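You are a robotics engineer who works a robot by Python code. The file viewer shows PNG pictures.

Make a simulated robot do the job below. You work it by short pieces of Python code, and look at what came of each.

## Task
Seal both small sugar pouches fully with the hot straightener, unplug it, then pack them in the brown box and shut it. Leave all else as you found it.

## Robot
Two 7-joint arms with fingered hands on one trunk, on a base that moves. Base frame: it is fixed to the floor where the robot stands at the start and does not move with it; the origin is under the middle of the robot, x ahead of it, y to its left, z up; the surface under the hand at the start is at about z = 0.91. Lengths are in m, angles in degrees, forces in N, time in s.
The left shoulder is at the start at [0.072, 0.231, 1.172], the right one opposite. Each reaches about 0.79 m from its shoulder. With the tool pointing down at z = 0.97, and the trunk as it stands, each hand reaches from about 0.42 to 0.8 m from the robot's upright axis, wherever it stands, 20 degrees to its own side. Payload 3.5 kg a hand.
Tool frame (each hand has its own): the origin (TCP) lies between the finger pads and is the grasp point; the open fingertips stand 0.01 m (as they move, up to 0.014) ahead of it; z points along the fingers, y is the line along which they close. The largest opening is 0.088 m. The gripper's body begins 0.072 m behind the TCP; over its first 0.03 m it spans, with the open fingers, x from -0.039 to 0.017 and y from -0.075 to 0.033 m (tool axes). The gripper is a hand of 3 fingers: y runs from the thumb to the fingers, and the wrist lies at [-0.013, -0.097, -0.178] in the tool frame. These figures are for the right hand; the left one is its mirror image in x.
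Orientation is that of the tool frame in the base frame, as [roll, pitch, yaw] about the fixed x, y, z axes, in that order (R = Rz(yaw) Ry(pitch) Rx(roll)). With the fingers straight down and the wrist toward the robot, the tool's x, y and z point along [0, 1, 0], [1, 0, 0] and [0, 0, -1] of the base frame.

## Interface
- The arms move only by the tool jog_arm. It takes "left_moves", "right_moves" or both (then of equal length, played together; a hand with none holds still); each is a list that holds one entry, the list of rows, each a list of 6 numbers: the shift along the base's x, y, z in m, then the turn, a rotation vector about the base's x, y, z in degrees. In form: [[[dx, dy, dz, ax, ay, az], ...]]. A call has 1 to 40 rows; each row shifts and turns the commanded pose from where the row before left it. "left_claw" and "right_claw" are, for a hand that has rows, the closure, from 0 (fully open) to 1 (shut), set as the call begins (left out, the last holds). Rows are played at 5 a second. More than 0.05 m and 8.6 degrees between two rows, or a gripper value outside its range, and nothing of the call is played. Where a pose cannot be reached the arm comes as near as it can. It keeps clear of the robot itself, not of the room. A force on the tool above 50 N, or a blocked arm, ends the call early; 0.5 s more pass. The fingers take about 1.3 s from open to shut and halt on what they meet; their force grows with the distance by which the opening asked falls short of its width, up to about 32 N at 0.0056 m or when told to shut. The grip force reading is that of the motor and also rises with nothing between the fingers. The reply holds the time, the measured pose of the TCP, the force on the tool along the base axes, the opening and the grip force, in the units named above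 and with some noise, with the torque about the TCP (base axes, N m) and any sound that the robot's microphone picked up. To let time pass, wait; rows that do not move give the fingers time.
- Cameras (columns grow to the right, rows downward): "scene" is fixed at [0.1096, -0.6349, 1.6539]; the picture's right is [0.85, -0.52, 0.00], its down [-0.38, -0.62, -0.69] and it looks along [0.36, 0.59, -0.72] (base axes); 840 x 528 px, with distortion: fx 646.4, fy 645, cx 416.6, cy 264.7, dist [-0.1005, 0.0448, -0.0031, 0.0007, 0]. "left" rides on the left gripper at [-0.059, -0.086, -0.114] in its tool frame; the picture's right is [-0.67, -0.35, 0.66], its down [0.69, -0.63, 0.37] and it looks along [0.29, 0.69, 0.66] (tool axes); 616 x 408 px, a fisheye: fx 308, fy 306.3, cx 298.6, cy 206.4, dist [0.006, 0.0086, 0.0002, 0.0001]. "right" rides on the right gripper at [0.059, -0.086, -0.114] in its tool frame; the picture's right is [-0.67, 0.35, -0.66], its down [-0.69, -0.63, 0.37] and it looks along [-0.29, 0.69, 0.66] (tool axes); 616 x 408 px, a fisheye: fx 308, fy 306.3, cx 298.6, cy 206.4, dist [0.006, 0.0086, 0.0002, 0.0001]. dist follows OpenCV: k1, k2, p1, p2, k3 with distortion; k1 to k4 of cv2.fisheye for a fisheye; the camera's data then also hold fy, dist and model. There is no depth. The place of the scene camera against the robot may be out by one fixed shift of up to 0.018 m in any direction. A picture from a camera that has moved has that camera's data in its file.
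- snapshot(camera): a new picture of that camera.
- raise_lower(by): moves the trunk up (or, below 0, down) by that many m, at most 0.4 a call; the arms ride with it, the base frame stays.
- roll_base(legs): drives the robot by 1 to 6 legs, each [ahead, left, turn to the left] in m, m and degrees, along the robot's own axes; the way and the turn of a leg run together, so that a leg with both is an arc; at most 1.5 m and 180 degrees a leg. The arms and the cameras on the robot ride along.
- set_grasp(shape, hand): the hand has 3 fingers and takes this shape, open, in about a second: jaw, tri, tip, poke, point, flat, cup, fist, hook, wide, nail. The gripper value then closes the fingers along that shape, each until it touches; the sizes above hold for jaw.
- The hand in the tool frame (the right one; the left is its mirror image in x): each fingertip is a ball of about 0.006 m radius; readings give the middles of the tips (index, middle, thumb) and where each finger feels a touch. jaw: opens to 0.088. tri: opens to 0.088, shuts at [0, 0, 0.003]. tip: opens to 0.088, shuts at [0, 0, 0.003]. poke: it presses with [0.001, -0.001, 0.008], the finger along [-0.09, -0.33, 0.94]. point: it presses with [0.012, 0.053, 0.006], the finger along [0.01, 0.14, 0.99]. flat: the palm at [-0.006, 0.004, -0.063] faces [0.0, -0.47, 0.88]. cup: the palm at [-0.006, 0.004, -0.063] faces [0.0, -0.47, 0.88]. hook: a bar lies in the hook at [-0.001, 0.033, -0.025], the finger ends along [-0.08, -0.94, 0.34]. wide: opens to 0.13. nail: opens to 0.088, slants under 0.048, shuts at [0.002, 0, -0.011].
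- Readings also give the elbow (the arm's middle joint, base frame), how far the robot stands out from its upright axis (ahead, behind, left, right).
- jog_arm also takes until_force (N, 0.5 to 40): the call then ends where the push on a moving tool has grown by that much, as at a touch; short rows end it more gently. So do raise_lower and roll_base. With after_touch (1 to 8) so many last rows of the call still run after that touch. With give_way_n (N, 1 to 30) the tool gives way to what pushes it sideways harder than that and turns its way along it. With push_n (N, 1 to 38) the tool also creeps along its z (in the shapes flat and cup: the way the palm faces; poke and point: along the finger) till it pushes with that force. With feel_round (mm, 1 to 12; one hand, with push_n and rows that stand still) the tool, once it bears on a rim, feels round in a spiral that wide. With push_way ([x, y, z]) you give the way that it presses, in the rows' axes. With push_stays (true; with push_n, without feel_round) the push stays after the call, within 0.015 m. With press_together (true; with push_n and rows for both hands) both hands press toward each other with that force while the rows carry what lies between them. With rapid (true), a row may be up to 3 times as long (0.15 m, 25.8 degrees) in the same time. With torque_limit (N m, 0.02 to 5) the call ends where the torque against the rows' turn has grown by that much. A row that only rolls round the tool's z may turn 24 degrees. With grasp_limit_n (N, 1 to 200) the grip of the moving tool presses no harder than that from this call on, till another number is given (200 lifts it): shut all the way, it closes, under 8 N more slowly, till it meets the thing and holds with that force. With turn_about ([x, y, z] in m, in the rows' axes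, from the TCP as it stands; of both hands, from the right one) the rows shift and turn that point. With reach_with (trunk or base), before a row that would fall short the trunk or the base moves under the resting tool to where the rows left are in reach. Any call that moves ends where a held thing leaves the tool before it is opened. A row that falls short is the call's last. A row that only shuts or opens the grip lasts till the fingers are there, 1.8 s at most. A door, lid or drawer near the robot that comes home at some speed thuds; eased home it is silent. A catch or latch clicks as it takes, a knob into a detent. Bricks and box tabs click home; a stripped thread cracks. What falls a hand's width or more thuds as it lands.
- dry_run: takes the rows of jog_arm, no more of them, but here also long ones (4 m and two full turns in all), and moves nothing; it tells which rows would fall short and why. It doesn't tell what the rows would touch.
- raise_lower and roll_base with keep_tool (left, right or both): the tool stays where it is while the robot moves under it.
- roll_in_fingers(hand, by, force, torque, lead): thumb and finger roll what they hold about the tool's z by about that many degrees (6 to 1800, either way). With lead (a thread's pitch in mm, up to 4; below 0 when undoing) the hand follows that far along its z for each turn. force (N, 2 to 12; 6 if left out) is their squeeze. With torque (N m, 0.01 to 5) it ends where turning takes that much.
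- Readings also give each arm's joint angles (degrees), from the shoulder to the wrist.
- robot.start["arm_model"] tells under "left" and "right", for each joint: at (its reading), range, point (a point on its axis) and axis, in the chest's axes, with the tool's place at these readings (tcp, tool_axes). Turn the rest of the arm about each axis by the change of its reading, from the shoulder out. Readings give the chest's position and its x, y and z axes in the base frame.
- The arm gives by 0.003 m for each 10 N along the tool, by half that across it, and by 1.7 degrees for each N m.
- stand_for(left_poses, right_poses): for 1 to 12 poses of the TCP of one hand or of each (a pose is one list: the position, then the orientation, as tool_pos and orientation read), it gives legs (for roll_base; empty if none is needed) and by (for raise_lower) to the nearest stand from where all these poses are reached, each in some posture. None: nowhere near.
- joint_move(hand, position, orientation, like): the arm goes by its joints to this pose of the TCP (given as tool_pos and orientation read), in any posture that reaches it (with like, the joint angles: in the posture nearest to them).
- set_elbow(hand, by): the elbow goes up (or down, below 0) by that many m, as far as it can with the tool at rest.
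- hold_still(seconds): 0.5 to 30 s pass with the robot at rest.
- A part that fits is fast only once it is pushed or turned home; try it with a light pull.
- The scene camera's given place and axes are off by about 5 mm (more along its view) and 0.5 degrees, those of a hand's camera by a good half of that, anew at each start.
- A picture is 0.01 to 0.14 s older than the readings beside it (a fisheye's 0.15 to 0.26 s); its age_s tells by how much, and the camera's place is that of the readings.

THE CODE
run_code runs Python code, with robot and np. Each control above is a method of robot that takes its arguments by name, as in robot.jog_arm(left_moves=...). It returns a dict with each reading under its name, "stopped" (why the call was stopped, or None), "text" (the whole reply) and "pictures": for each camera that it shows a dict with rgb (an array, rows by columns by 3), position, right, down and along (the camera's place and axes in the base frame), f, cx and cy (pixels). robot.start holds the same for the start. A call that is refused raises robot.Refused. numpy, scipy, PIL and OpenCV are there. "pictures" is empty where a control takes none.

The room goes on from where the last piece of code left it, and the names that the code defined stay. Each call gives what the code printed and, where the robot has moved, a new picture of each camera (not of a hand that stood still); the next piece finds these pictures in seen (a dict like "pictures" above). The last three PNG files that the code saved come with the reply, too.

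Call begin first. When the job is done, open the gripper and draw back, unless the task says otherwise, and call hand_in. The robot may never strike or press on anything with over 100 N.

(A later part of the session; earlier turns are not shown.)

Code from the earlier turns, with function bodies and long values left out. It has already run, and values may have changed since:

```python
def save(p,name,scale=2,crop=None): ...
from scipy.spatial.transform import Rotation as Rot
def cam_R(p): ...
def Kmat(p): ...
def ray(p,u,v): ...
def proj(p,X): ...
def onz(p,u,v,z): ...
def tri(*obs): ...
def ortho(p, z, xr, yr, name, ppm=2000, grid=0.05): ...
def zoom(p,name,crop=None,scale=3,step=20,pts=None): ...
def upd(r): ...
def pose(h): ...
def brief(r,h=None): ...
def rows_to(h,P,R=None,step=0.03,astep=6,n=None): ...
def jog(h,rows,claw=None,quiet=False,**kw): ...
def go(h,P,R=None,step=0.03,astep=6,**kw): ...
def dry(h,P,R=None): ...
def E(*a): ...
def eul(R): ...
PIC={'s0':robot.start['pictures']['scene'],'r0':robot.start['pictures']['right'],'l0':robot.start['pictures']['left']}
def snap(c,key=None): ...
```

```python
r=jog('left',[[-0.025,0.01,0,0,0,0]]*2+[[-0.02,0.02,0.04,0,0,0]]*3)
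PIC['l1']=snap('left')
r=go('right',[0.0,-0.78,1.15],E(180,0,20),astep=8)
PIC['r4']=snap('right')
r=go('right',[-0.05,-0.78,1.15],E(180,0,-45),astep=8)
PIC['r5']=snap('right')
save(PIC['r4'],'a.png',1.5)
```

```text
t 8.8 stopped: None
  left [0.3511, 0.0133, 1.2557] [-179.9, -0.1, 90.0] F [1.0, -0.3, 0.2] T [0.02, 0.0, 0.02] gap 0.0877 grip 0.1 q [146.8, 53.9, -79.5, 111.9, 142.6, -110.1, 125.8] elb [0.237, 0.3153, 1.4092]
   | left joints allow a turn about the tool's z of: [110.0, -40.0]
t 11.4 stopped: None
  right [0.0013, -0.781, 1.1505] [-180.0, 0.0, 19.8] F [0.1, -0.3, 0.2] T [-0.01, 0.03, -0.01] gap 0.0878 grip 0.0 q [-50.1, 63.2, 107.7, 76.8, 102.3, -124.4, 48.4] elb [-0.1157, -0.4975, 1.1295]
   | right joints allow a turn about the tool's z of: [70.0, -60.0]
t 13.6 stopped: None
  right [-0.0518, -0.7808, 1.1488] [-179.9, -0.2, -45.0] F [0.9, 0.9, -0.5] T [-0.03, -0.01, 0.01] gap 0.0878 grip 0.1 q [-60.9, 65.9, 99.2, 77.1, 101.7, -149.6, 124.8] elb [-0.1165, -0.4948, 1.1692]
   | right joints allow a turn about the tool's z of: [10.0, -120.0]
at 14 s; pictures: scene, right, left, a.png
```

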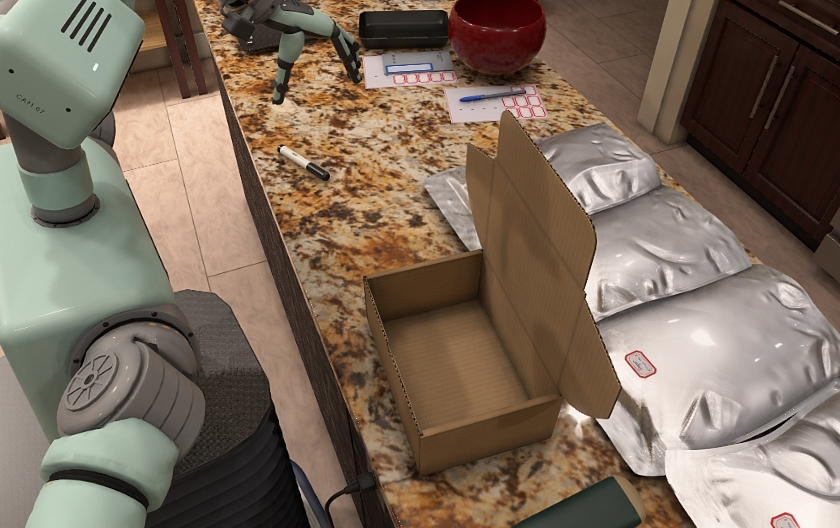

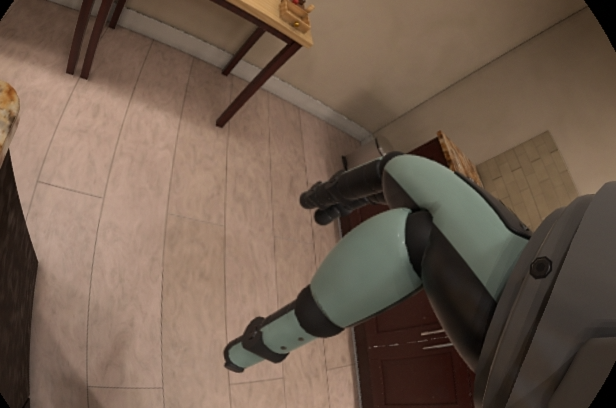

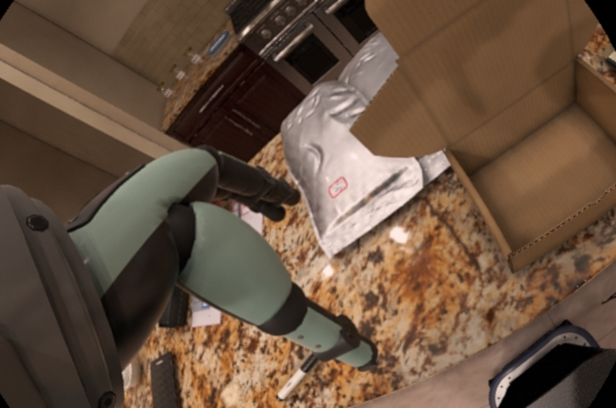

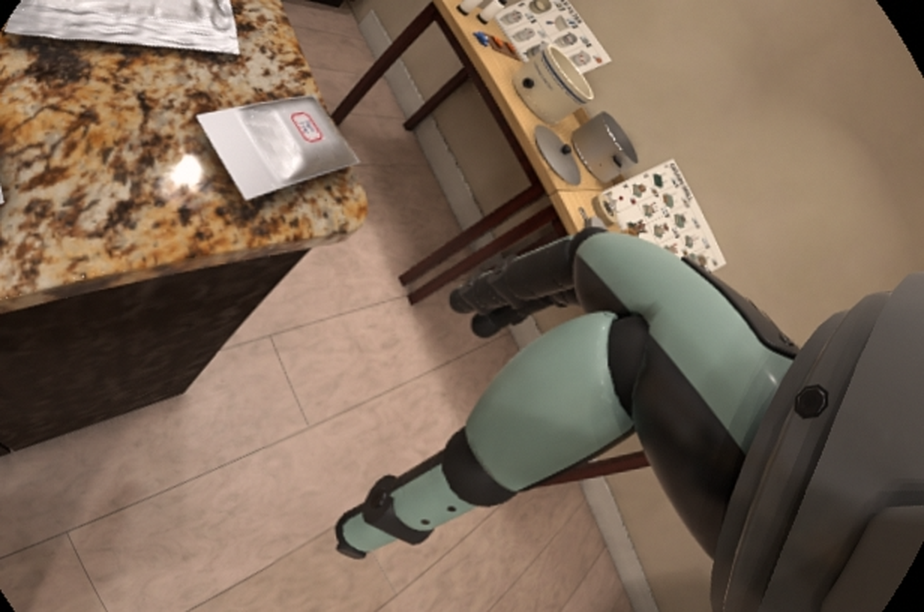

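```python
p=PIC['r5']
print('cab behind',onz(p,360,400,0),onz(p,352,330,0),onz(p,340,225,0),'table legs',onz(p,220,125,0),onz(p,85,78,0),'wall',onz(p,300,105,0))
print('island',onz(p,37,262,0),onz(p,30,400,0))
p=PIC['r3'];print('island',onz(p,161,361,0),onz(p,93,252,0),onz(p,50,160,0))
r2,r3,r1,r0,r4=[PIC[k] for k in ['r2','r3','r1','r0','r4']]
print('p1 mouth near',tri((r2,11.3,244.5),(r3,189.5,78.5),(r1,168.5,373)))
print('p1 mouth far',tri((r2,51.5,171.5),(r3,236.5,67.5),(r1,211,310)))
print('p1 bottom near',tri((r2,130.5,301.5),(r3,255,169.5)))
print('p1 bottom far',tri((r2,156.5,228),(r3,292.5,144.5)))
print('p2 mouth near',tri((r2,260.5,383),(r4,247/1.5,200/1.5)))
print('p2 bottom near',tri((r2,337,383),(r4,359/1.5,162/1.5),(r3,385,369)))
print('power button',tri((r0,197,351.5),(r1,125,344),(r3,172,27.5)))
print('plus button',tri((r0,233,312.5),(r1,144,327),(r3,190.5,25.5)))
zoom(r1,'a.png',(40,200,300,408),5)
zoom(r3,'b.png',(60,0,310,180),6)
```

```text
cab behind [-1.3819 -0.0329  0.    ] [-1.4652 -0.4857  0.    ] [-1.6211 -1.1885  0.    ] table legs [-0.786  -1.8077  0.    ] [ 0.0163 -1.9594  0.    ] wall [-1.5592 -2.1981  0.    ]
island [ 0.1532 -1.0351  0.    ] [ 0.2471 -0.5382  0.    ]
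island [ 0.1536 -1.0195  0.    ] [ 0.2348 -0.5379  0.    ] [ 0.2943 -0.1185  0.    ]
p1 mouth near (array([ 0.2544, -0.5381,  0.9295]), [[0.4, -0.6], [-0.9, -0.2], [0.5, 0.3]])
p1 mouth far (array([ 0.3587, -0.541 ,  0.9308]), [[1.3, -0.4], [-0.4, -0.5], [-0.6, 0.4]])
p1 bottom near (array([ 0.2508, -0.6978,  0.9284]), [[0.9, 0.1], [-0.7, -0.5]])
p1 bottom far (array([ 0.3554, -0.7002,  0.9274]), [[0.7, 0.1], [-0.5, -0.3]])
p2 mouth near (array([ 0.189 , -0.8953,  0.9369]), [[0.6, 0.0], [-0.5, 0.3]])
p2 bottom near (array([ 0.2035, -1.0569,  0.932 ]), [[0.0, -0.5], [1.3, 1.3], [-0.0, -1.4]])
power button (array([ 0.2505, -0.468 ,  0.9645]), [[-0.1, 0.0], [0.9, -0.1], [-0.7, -0.2]])
plus button (array([ 0.279 , -0.4732,  0.9694]), [[0.8, 0.7], [0.6, -0.5], [-0.8, -0.1]])
at 14 s; pictures: a.png, b.png
```

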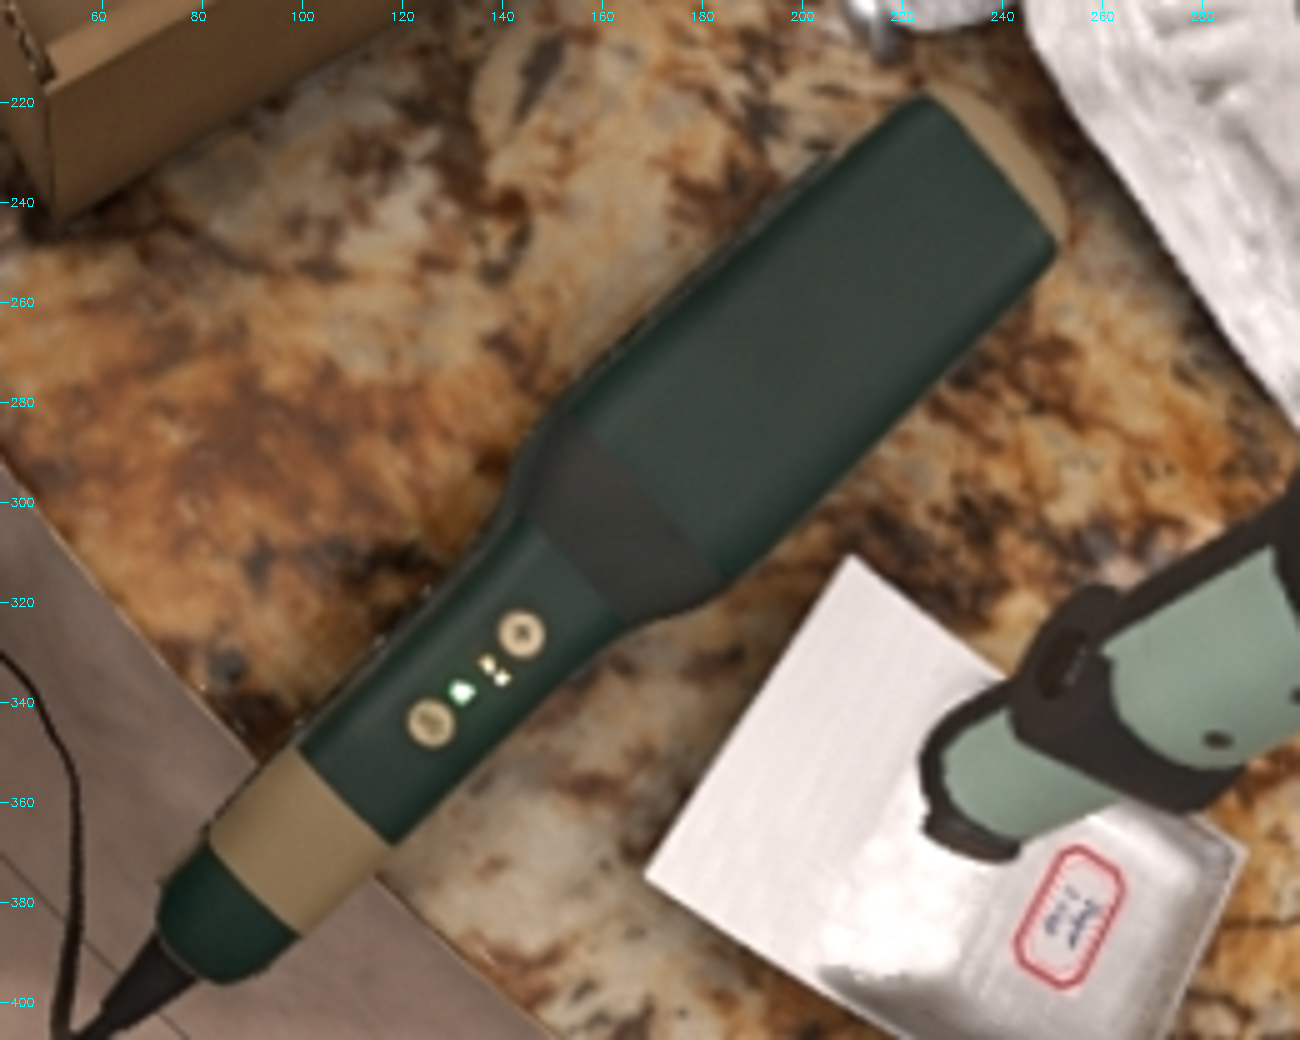

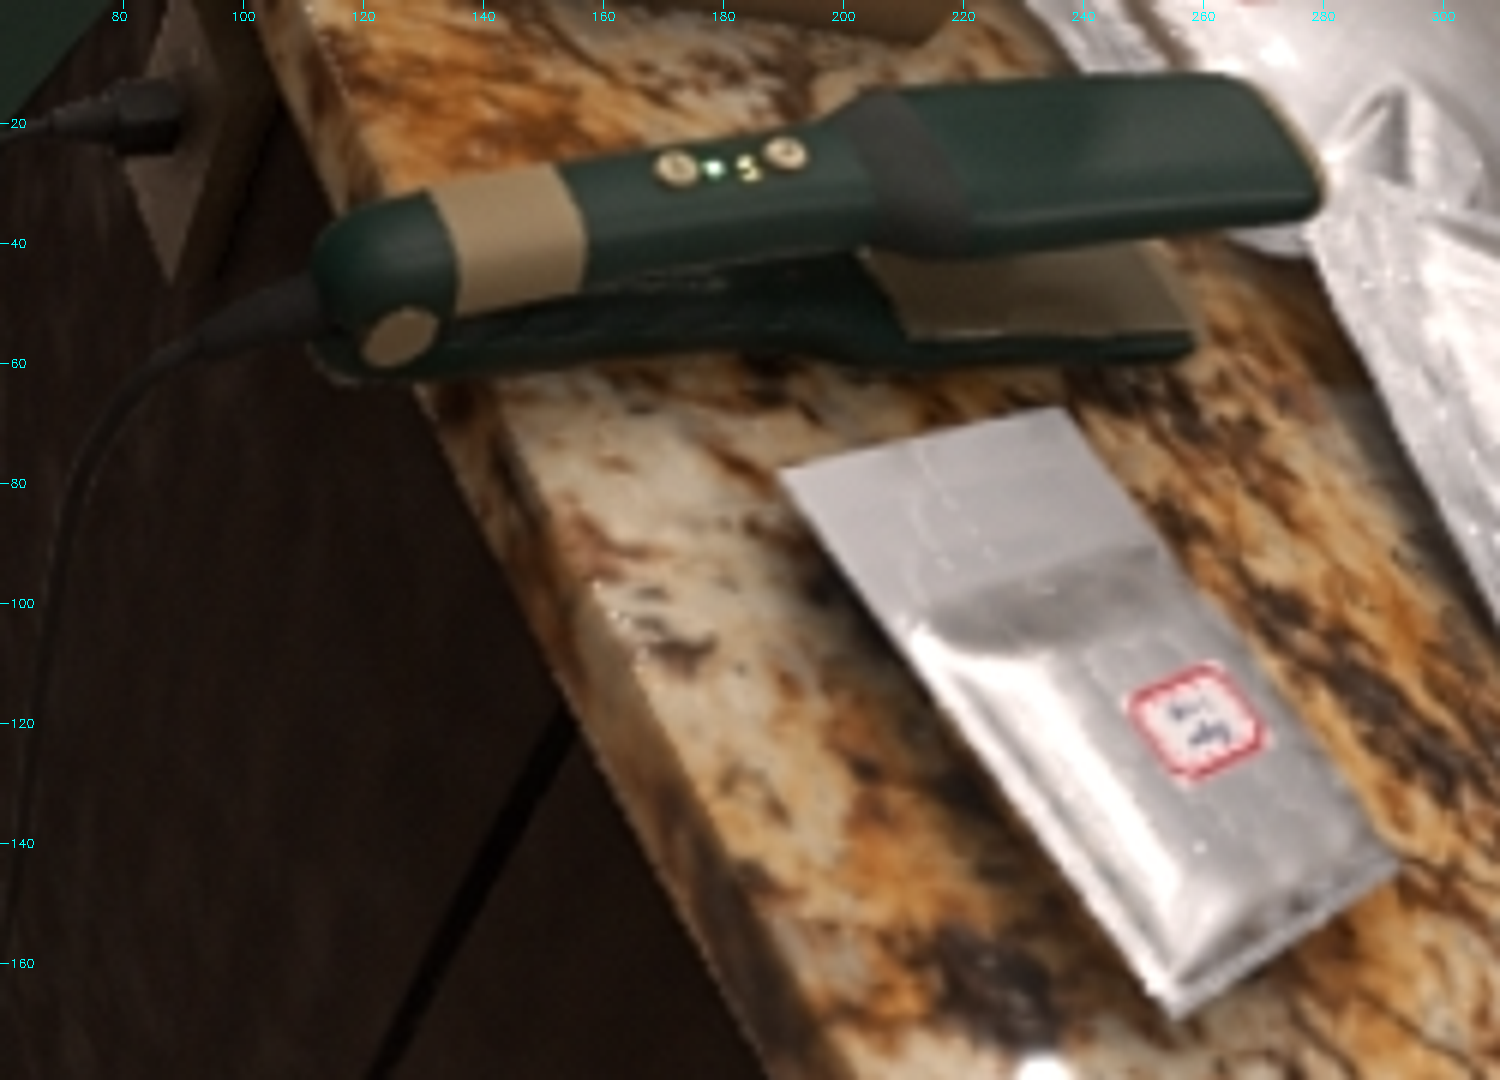

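```python
r=go('right',[0.1,-0.7,1.18],E(180,0,40),astep=8,quiet=True)
r=go('right',[0.33,-0.42,1.18],E(180,0,90),astep=8)
r=brief(robot.roll_base(legs=[[-0.15,0,0],[0,0,-8.7],[0,-0.48,0]]))
print(r['robot x, y, heading'],r['stands out'])
for k,v in r['pictures'].items(): print(k,v['position'],v['along'])
```

```text
t 19.5 stopped: None
  right [0.3298, -0.419, 1.18] [-179.8, -0.2, 89.9] F [-0.4, 0.2, 1.5] T [0.01, 0.01, -0.01] gap 0.0878 grip 0.0 q [-34.2, 91.8, 82.4, 120.3, 135.2, -108.8, 62.6] elb [0.0203, -0.5362, 1.1982]
   | right joints allow a turn about the tool's z of: [60.0, -50.0]
t 24.4 stopped: None
  left [0.1291, -0.5172, 1.2554] [-179.9, -0.2, 81.7] F [-0.2, -0.6, 0.0] T [-0.03, 0.03, -0.02] gap 0.0877 grip 0.0 q [146.8, 53.6, -79.5, 112.0, 142.5, -110.0, 126.0] elb [0.0598, -0.2026, 1.4136]
  right [0.0463, -0.9416, 1.1785] [-179.7, -0.2, 81.6] F [-0.7, 0.2, 0.2] T [-0.02, 0.0, -0.01] gap 0.0878 grip 0.0 q [-34.2, 91.8, 82.3, 120.2, 135.2, -108.7, 62.5] elb [-0.2778, -1.0145, 1.1972]
[-0.2245, -0.4779, -8.5] [0.415, 0.25, 0.363, 0.609]
at 24 s; pictures: scene, right, left
```

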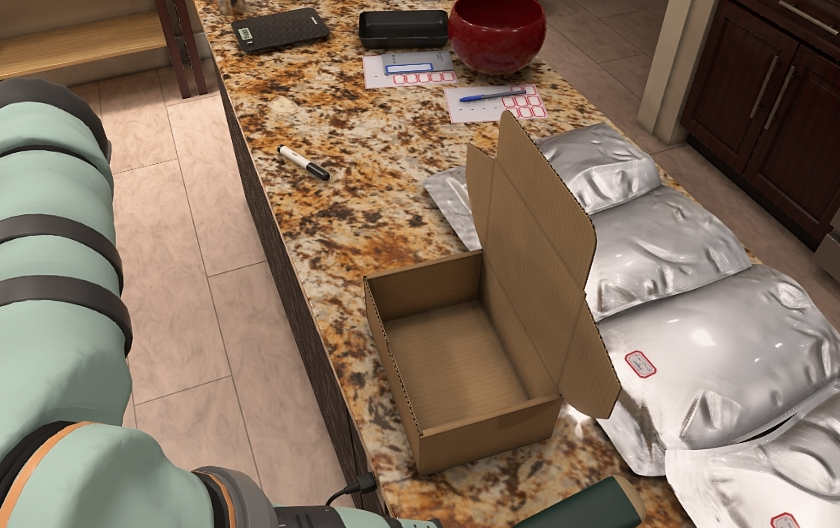

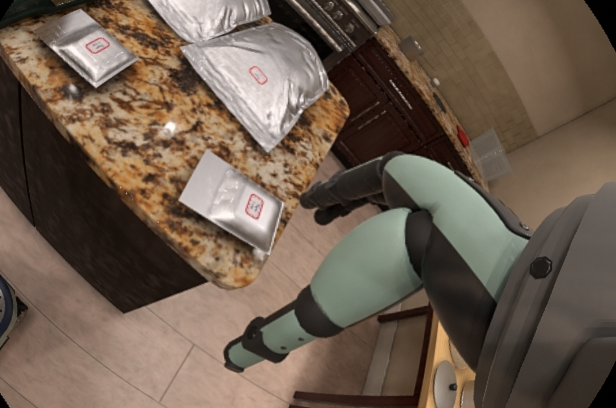

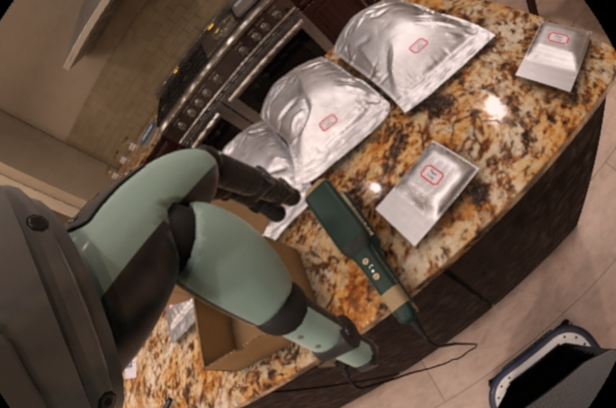

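```python
PIC['r6']=seen['right'];PIC['l2']=seen['left']
ortho(PIC['l2'],0.93,(0.1,0.6),(-1.1,-0.3),'a.png',ppm=1800,grid=0.05)
for P,R in [([0.40,-0.66,1.03],E(180,0,160)),([0.40,-0.64,1.02],E(180,0,175)),([0.40,-0.62,1.0],Rot.from_rotvec([25,0,0],degrees=True)*E(180,0,165))]:
    print(P,eul(R));dry('right',P,R)
```

```text
[0.4, -0.66, 1.03] [180.0, 0.0, 160.00000000000003]
every row is in reach
right fingertips at the last pose, as now bent (base frame): [[0.412, -0.612, 1.029], [0.425, -0.616, 1.028], [0.383, -0.706, 1.03]]
[0.4, -0.64, 1.02] [180.0, 0.0, 175.0]
every row is in reach
right fingertips at the last pose, as now bent (base frame): [[0.399, -0.591, 1.02], [0.413, -0.591, 1.019], [0.395, -0.69, 1.021]]
[0.4, -0.62, 1.0] [155.75231220461217, -6.279671924441933, 166.350268171588]
every row is in reach
right fingertips at the last pose, as now bent (base frame): [[0.408, -0.574, 1.02], [0.422, -0.576, 1.018], [0.388, -0.662, 0.98]]
at 24 s; pictures: scene, a.png
```

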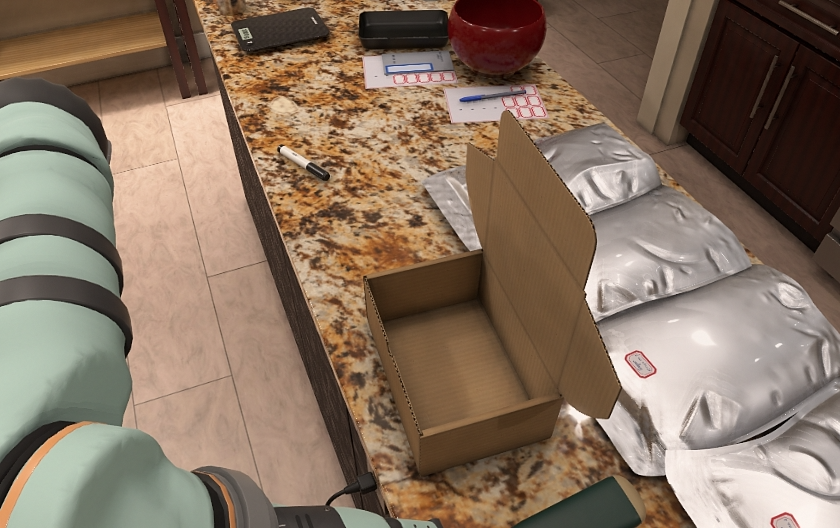

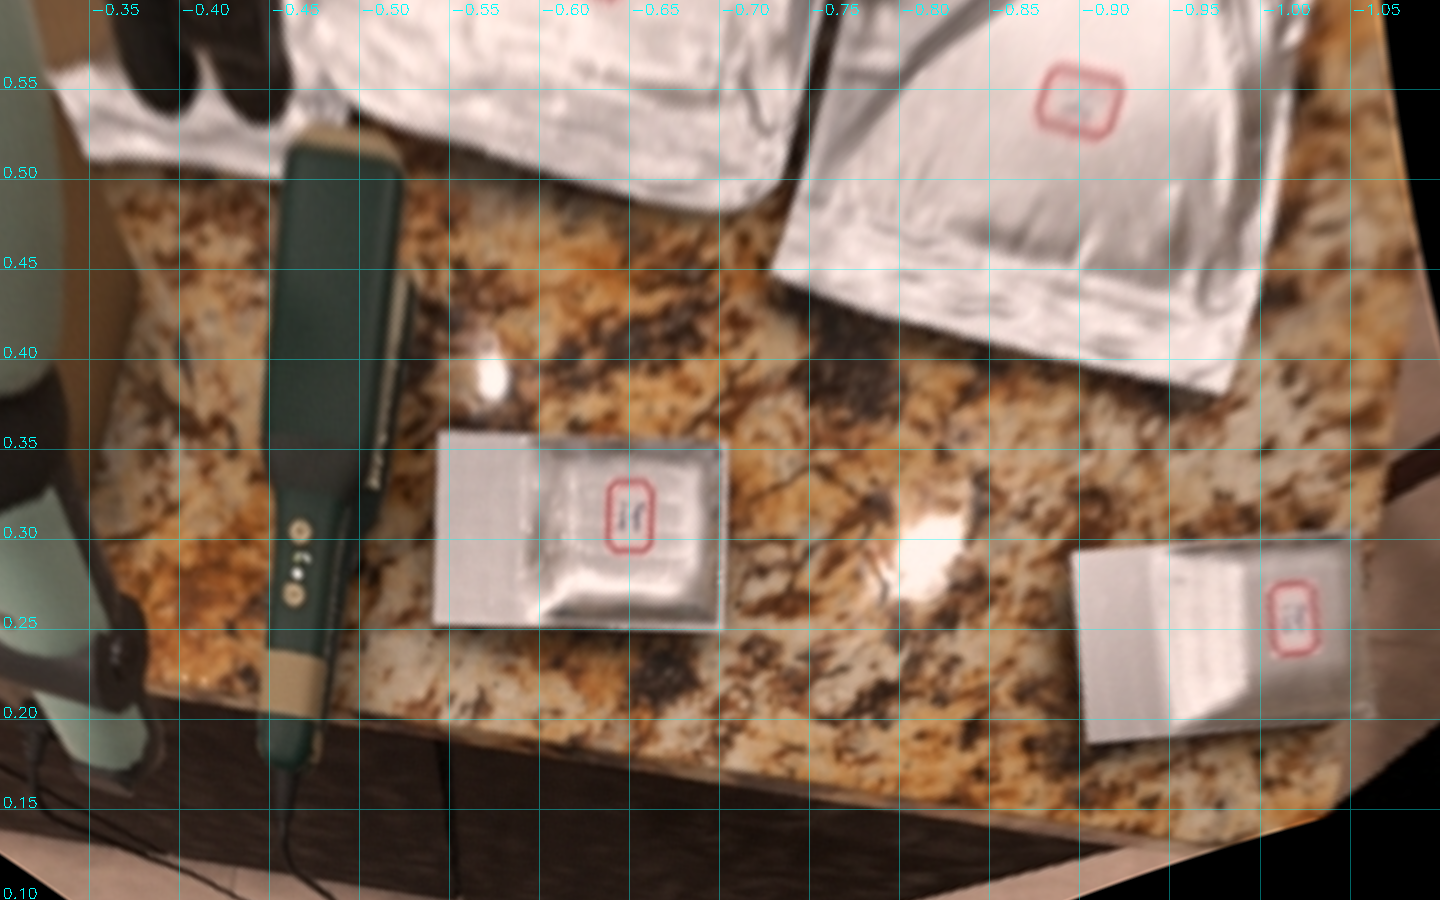

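```python
r=go('right',[0.36,-0.70,1.1],E(180,0,150),astep=8,quiet=True)
r=go('right',[0.42,-0.63,1.02],E(180,0,165))
PIC['r7']=snap('right')
r=go('right',[0.42,-0.62,1.0],Rot.from_rotvec([25,0,0],degrees=True)*E(180,0,172))
PIC['r8']=snap('right')
zoom(PIC['r7'],'a.png',(0,0,400,300),3.5)
zoom(PIC['r8'],'b.png',(0,50,400,350),3.5)
```

```text
t 30.2 stopped: None
  right [0.4219, -0.6308, 1.0196] [180.0, 0.1, 165.0] F [0.7, 0.4, -0.1] T [0.01, 0.01, 0.0] gap 0.0878 grip 0.0 q [94.1, 18.4, -29.3, 21.7, 113.8, -103.6, -33.1] elb [0.1193, -0.7417, 1.167]
   | right joints allow a turn about the tool's z of: [140.0, 0.0]
t 31.2 stopped: None
  right [0.4199, -0.6268, 1.0109] [170.3, -1.8, 168.3] F [-0.4, -0.7, -0.1] T [-0.02, -0.02, -0.01] gap 0.0878 grip 0.1 q [94.4, 17.5, -23.7, 13.1, 119.3, -103.7, -42.8] elb [0.123, -0.7396, 1.1649]
   | right hand out of reach, approached as far as the arm can: row 3 (row 3: the arm is stretched; short by 0.004 m and 5.0 degrees)
   | right joints allow a turn about the tool's z of: [0.0, 0.0]
at 31 s; pictures: scene, right, a.png, b.png
```

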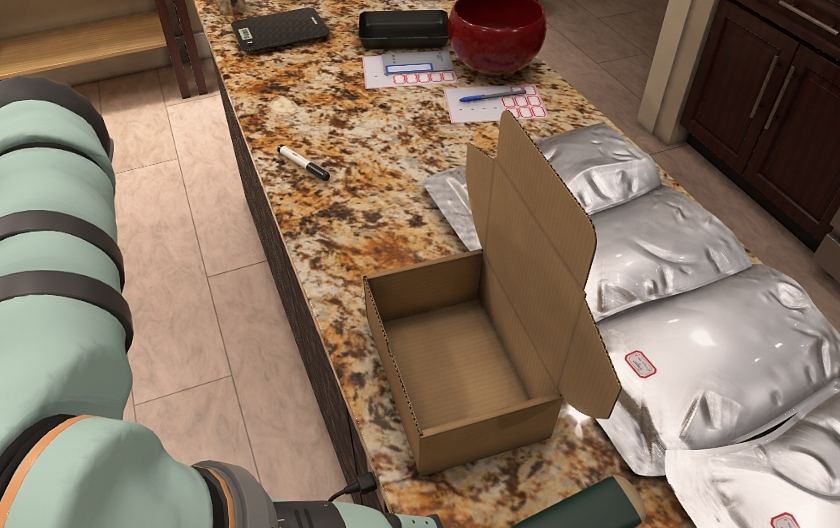

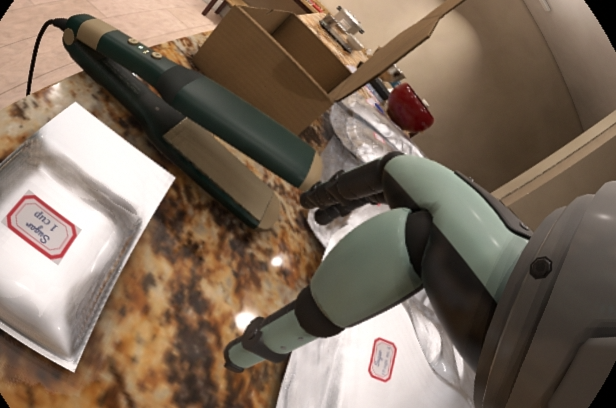

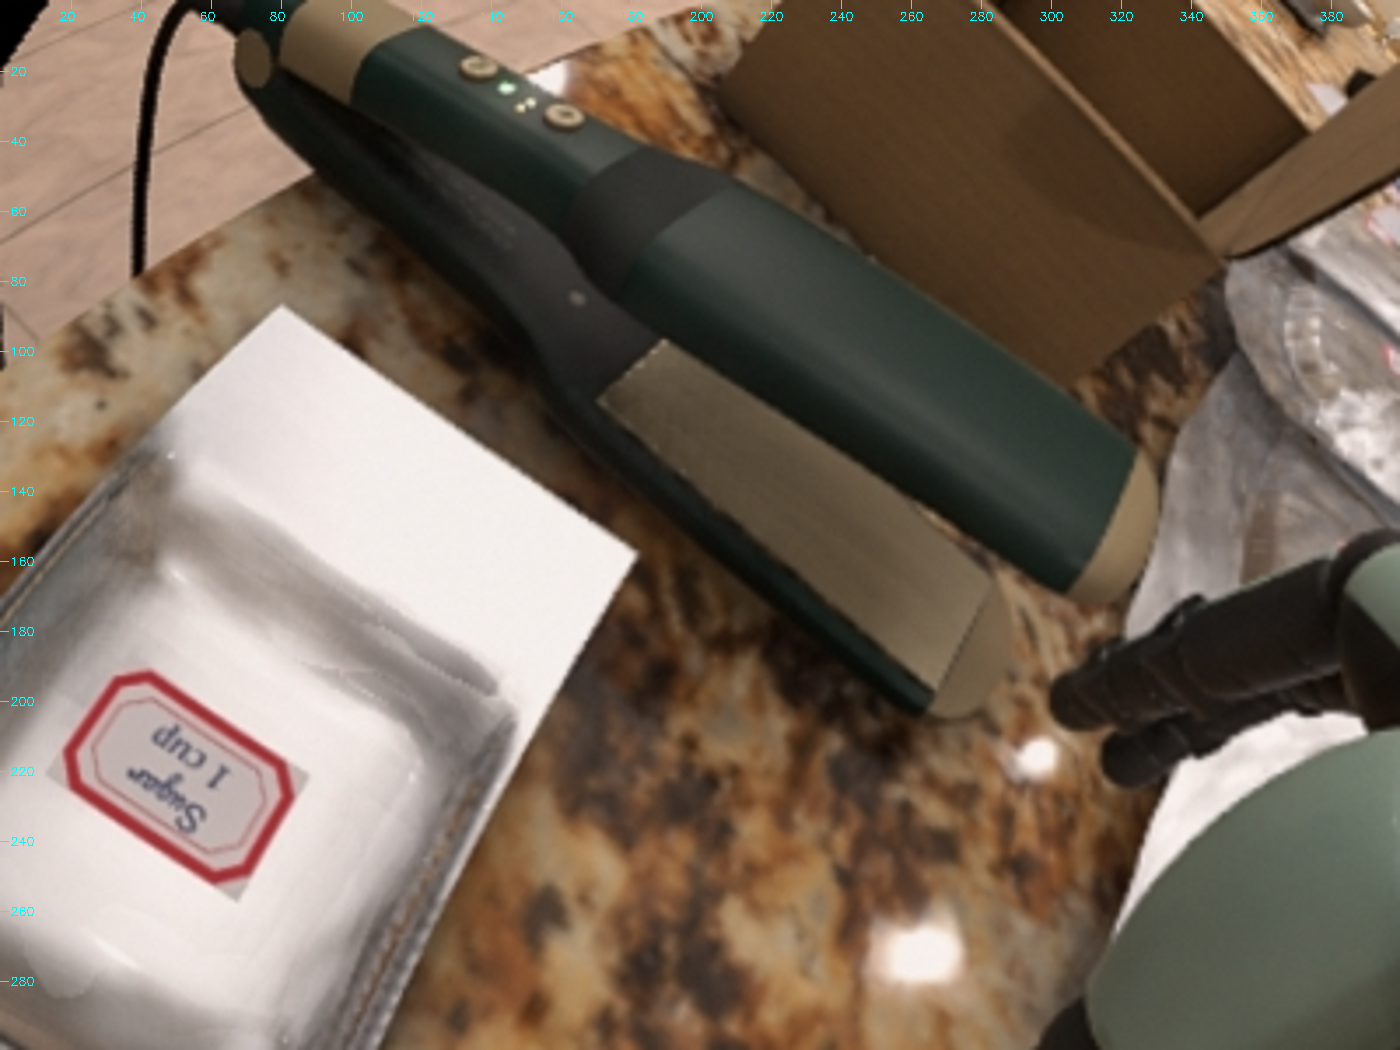

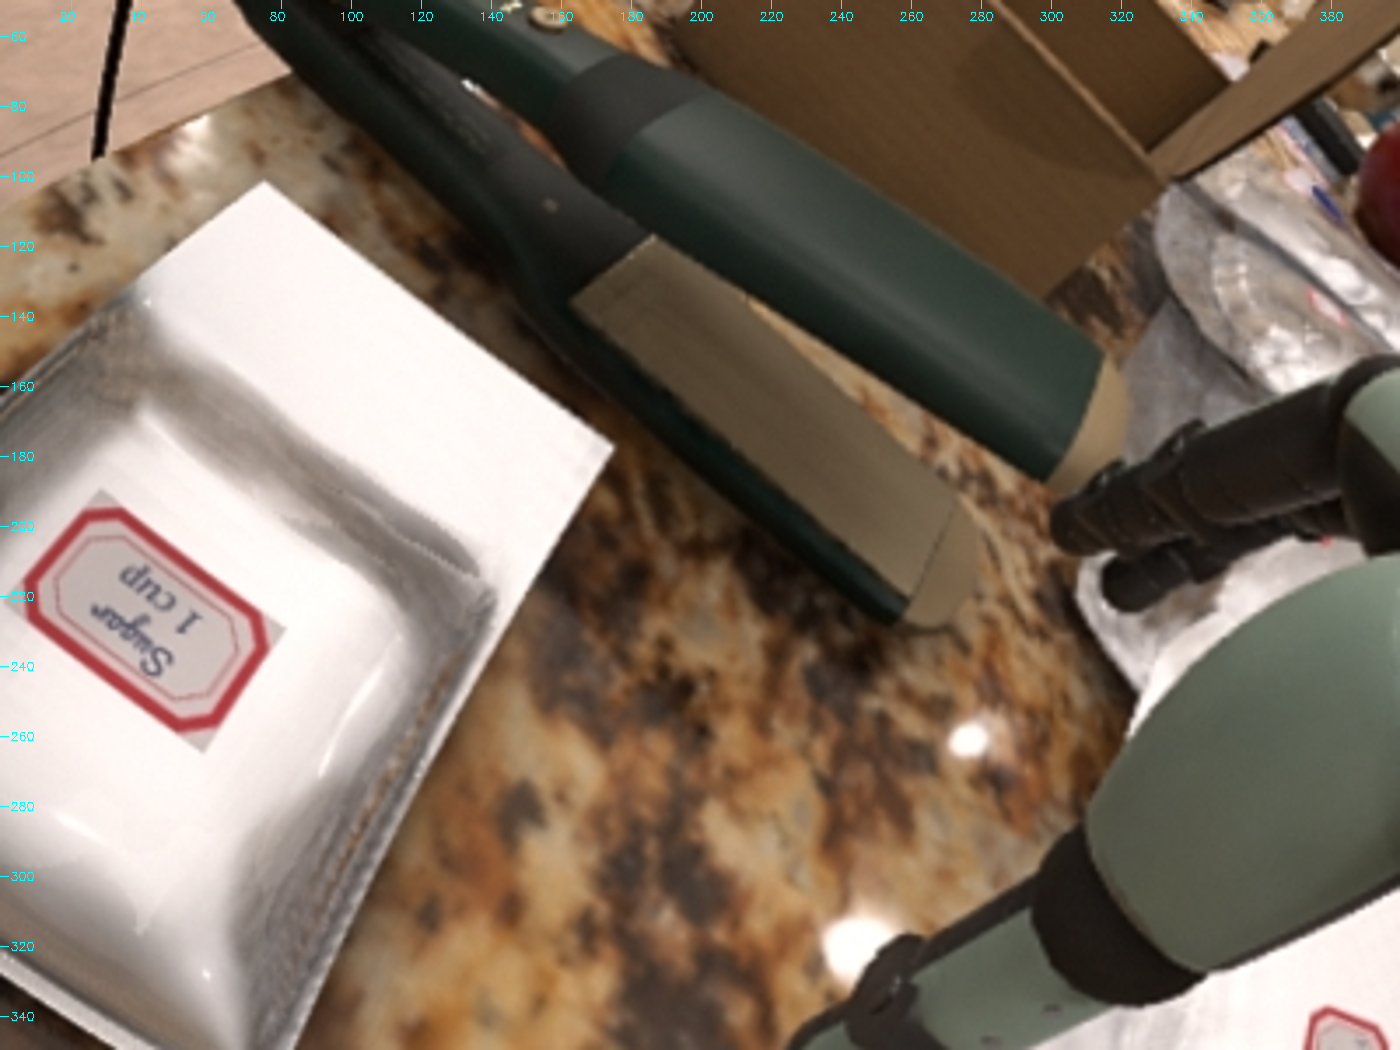

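```python
r=go('right',[0.33,-0.61,1.01],Rot.from_rotvec([12,0,0],degrees=True)*E(180,0,165))
robot.hold_still(seconds=0.5)
PIC['r9']=snap('right')
r7,r8,r9=PIC['r7'],PIC['r8'],PIC['r9']
print('plate back near',tri((r7,170,114),(r8,162.5,135.5),(r3,210.8,55.3),(r2,16.5,177)))
print('plate front near',tri((r7,265.5,197.5),(r8,259,221),(r3,256.5,54),(r2,71.5,117.5)))
print('p1 mouth near',tri((r2,11.3,244.5),(r3,189.5,78.5),(r1,168.5,373),(r7,80,86.5),(r8,75,101)))
print('p1 mouth far',tri((r2,51.5,171.5),(r3,236.5,67.5),(r1,211,310),(r7,181.5,157.5),(r8,175,177)))
zoom(r9,'a.png',(40,0,440,300),3.5)
```

```text
t 33.4 stopped: None
  right [0.3275, -0.6093, 1.0115] [168.2, -2.9, 165.4] F [0.1, 0.6, 0.1] T [0.0, 0.02, -0.03] gap 0.0878 grip 0.0 q [66.5, 29.7, -22.3, 77.0, 117.9, -101.8, -7.1] elb [0.0688, -0.8432, 1.0441]
   | right joints allow a turn about the tool's z of: [170.0, -60.0]
plate back near (array([ 0.3306, -0.503 ,  0.9254]), [[0.1, -2.0], [0.8, 1.2], [-0.8, -0.3], [1.4, 0.5]])
plate front near (array([ 0.4495, -0.5178,  0.9212]), [[0.6, -2.6], [0.6, 1.1], [-0.5, 0.5], [0.8, 0.2]])
p1 mouth near (array([ 0.2543, -0.5382,  0.9299]), [[0.3, -0.6], [-0.8, -0.3], [0.5, 0.5], [-0.1, -1.4], [0.0, 1.7]])
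p1 mouth far (array([ 0.3594, -0.541 ,  0.9302]), [[1.6, -0.5], [-0.4, -0.4], [-0.6, 0.1], [-0.8, -2.0], [0.1, 1.3]])
at 34 s; pictures: scene, right, a.png
```

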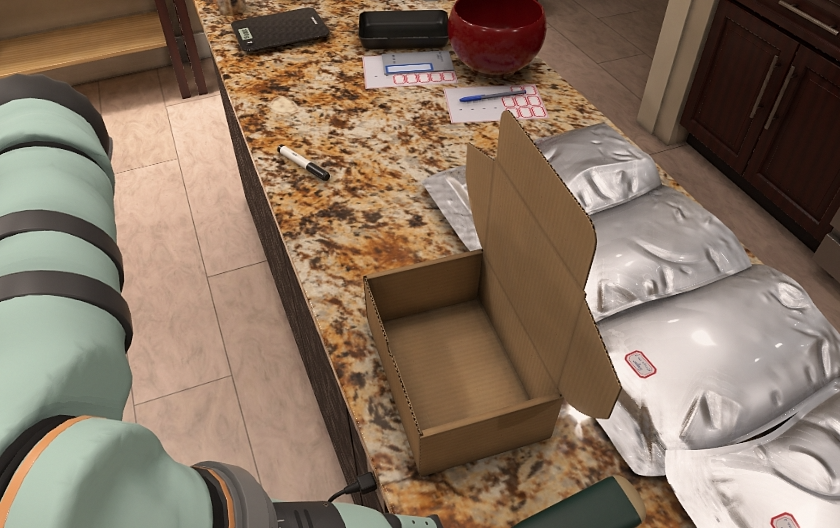

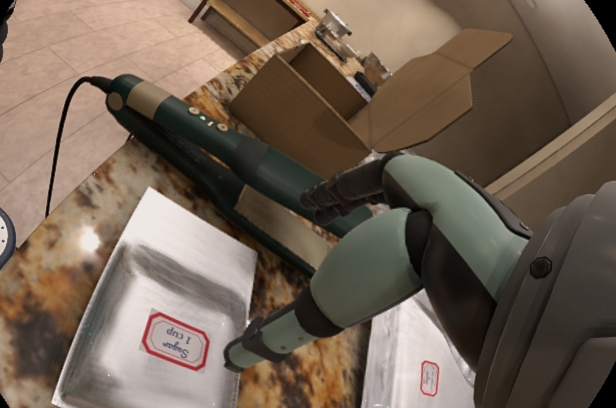

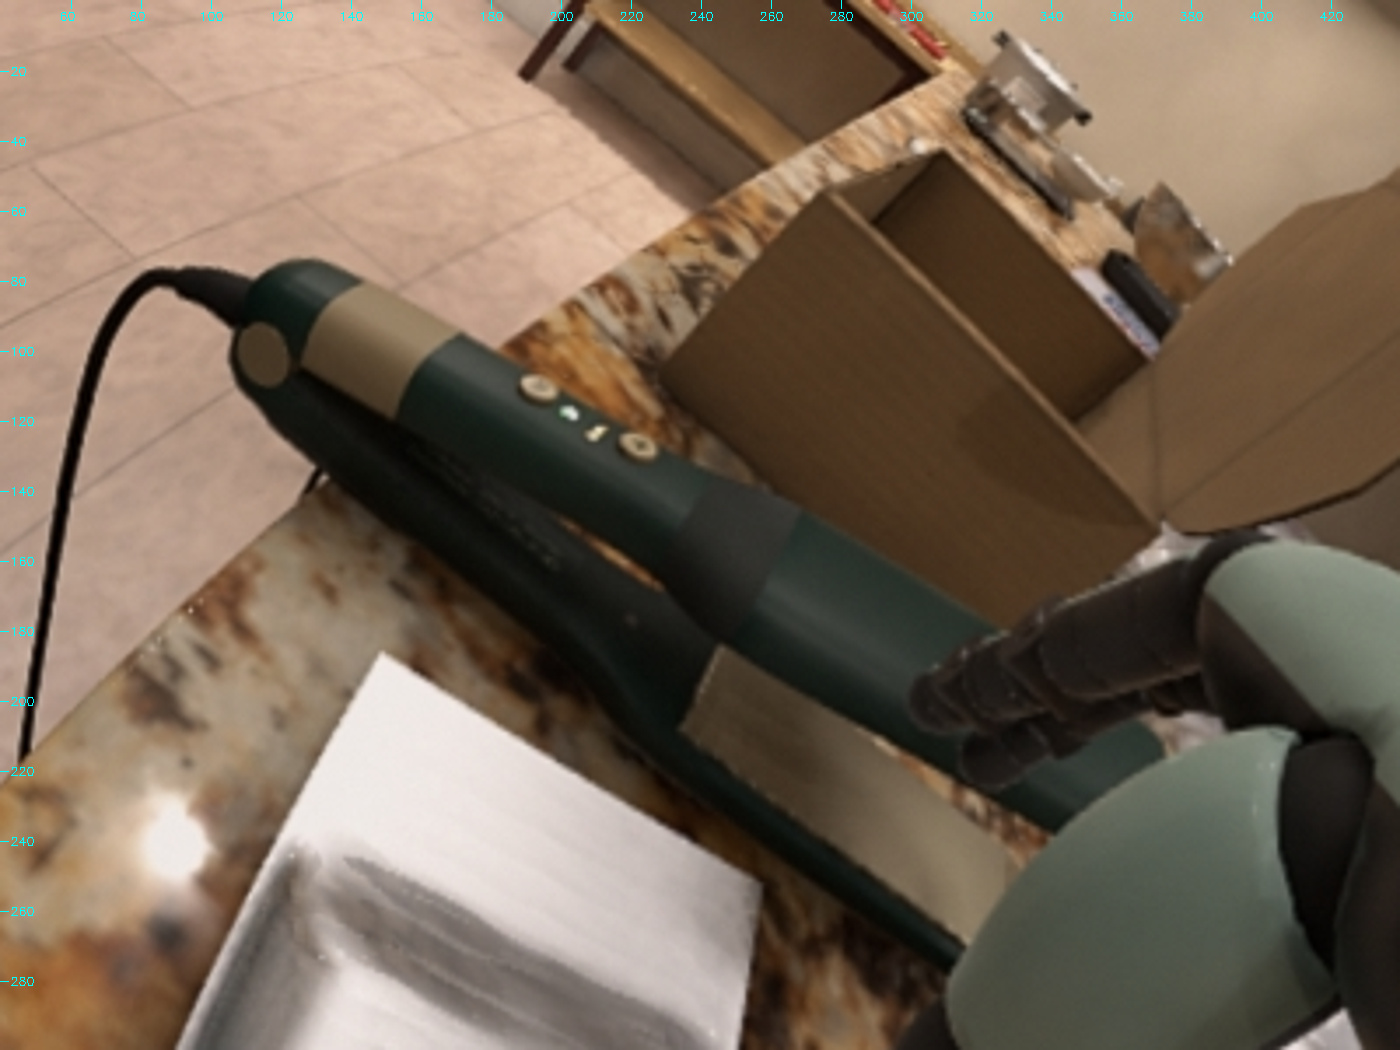

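```python
print('plate back near',tri((r7,170,114),(r9,234,207),(r3,210.8,55.3),(r2,16.5,177)))
print('plate back far',tri((r7,189.5,96.5),(r9,245.5,184),(r8,186.5,116.5)))
print('plate front far',onz(r7,283.5,167.5,0.922),onz(r8,273,192,0.922))
print('p1 mouth near',tri((r2,11.3,244.5),(r3,189.5,78.5),(r1,168.5,373),(r7,80,86.5),(r9,148.3,185.5)))
print('p1 mouth far',tri((r2,51.5,171.5),(r3,236.5,67.5),(r1,211,310),(r7,181.5,157.5),(r9,257,252)))
print('hinge',tri((r9,114.5,100.7),(r7,72,16),(r3,126,55.3)))
print('power',tri((r9,193,110),(r7,136,18),(r0,197,351.5),(r1,125,344),(r3,172,27.5)))
print('plus',tri((r9,221.5,126.5),(r7,160.5,32),(r0,233,312.5),(r1,144,327),(r3,190.5,25.5)))
print('top tip right',tri((r7,305,168.5),(r8,298,187.5),(r3,278,35),(r2,78,95)))
print('label centre',tri((r7,50.5,221.5),(r9,175.5,341),(r2,104.5,241),(r3,259,119.5)))
ortho(r7,0.923,(0.2,0.52),(-0.72,-0.42),'a.png',ppm=3500,grid=0.02)
ortho(r9,0.93,(0.2,0.52),(-0.72,-0.42),'b.png',ppm=3500,grid=0.02)
ortho(r1,0.98,(0.12,0.52),(-0.6,-0.38),'c.png',ppm=3000,grid=0.02)
```

```text
plate back near (array([ 0.3312, -0.5025,  0.9246]), [[0.5, -1.5], [0.4, 0.8], [-0.9, -0.2], [1.4, 0.2]])
plate back far (array([ 0.3356, -0.4711,  0.9302]), [[1.7, -3.9], [1.3, 0.9], [-2.9, 2.9]])
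plate front far [ 0.4596 -0.4727  0.922 ] [ 0.4562 -0.4684  0.922 ]
p1 mouth near (array([ 0.2544, -0.5381,  0.9293]), [[0.4, -0.6], [-1.0, -0.1], [0.4, 0.4], [-0.1, -0.9], [0.5, 0.9]])
p1 mouth far (array([ 0.3597, -0.541 ,  0.9295]), [[1.6, -0.5], [-0.5, -0.2], [-0.7, -0.0], [-0.8, -1.4], [0.5, 0.6]])
hinge (array([ 0.1864, -0.4731,  0.9282]), [[0.9, 0.3], [-0.0, -0.9], [-0.2, 0.7]])
power (array([ 0.2511, -0.4681,  0.9634]), [[-0.0, -0.1], [-0.5, -1.0], [-0.3, -1.0], [1.1, -0.6], [-0.7, 0.4]])
plus (array([ 0.2796, -0.4731,  0.969 ]), [[0.0, 0.4], [-1.1, -0.8], [0.7, -0.3], [0.7, -1.0], [-0.7, 0.0]])
top tip right (array([ 0.4427, -0.5246,  0.9844]), [[-1.5, -2.0], [1.4, 0.5], [-0.8, 0.2], [1.5, -0.5]])
label centre (array([ 0.3048, -0.6433,  0.942 ]), [[1.1, -3.1], [0.7, 0.1], [1.7, 0.1], [-0.7, 0.5]])
at 34 s; pictures: a.png, b.png, c.png
```

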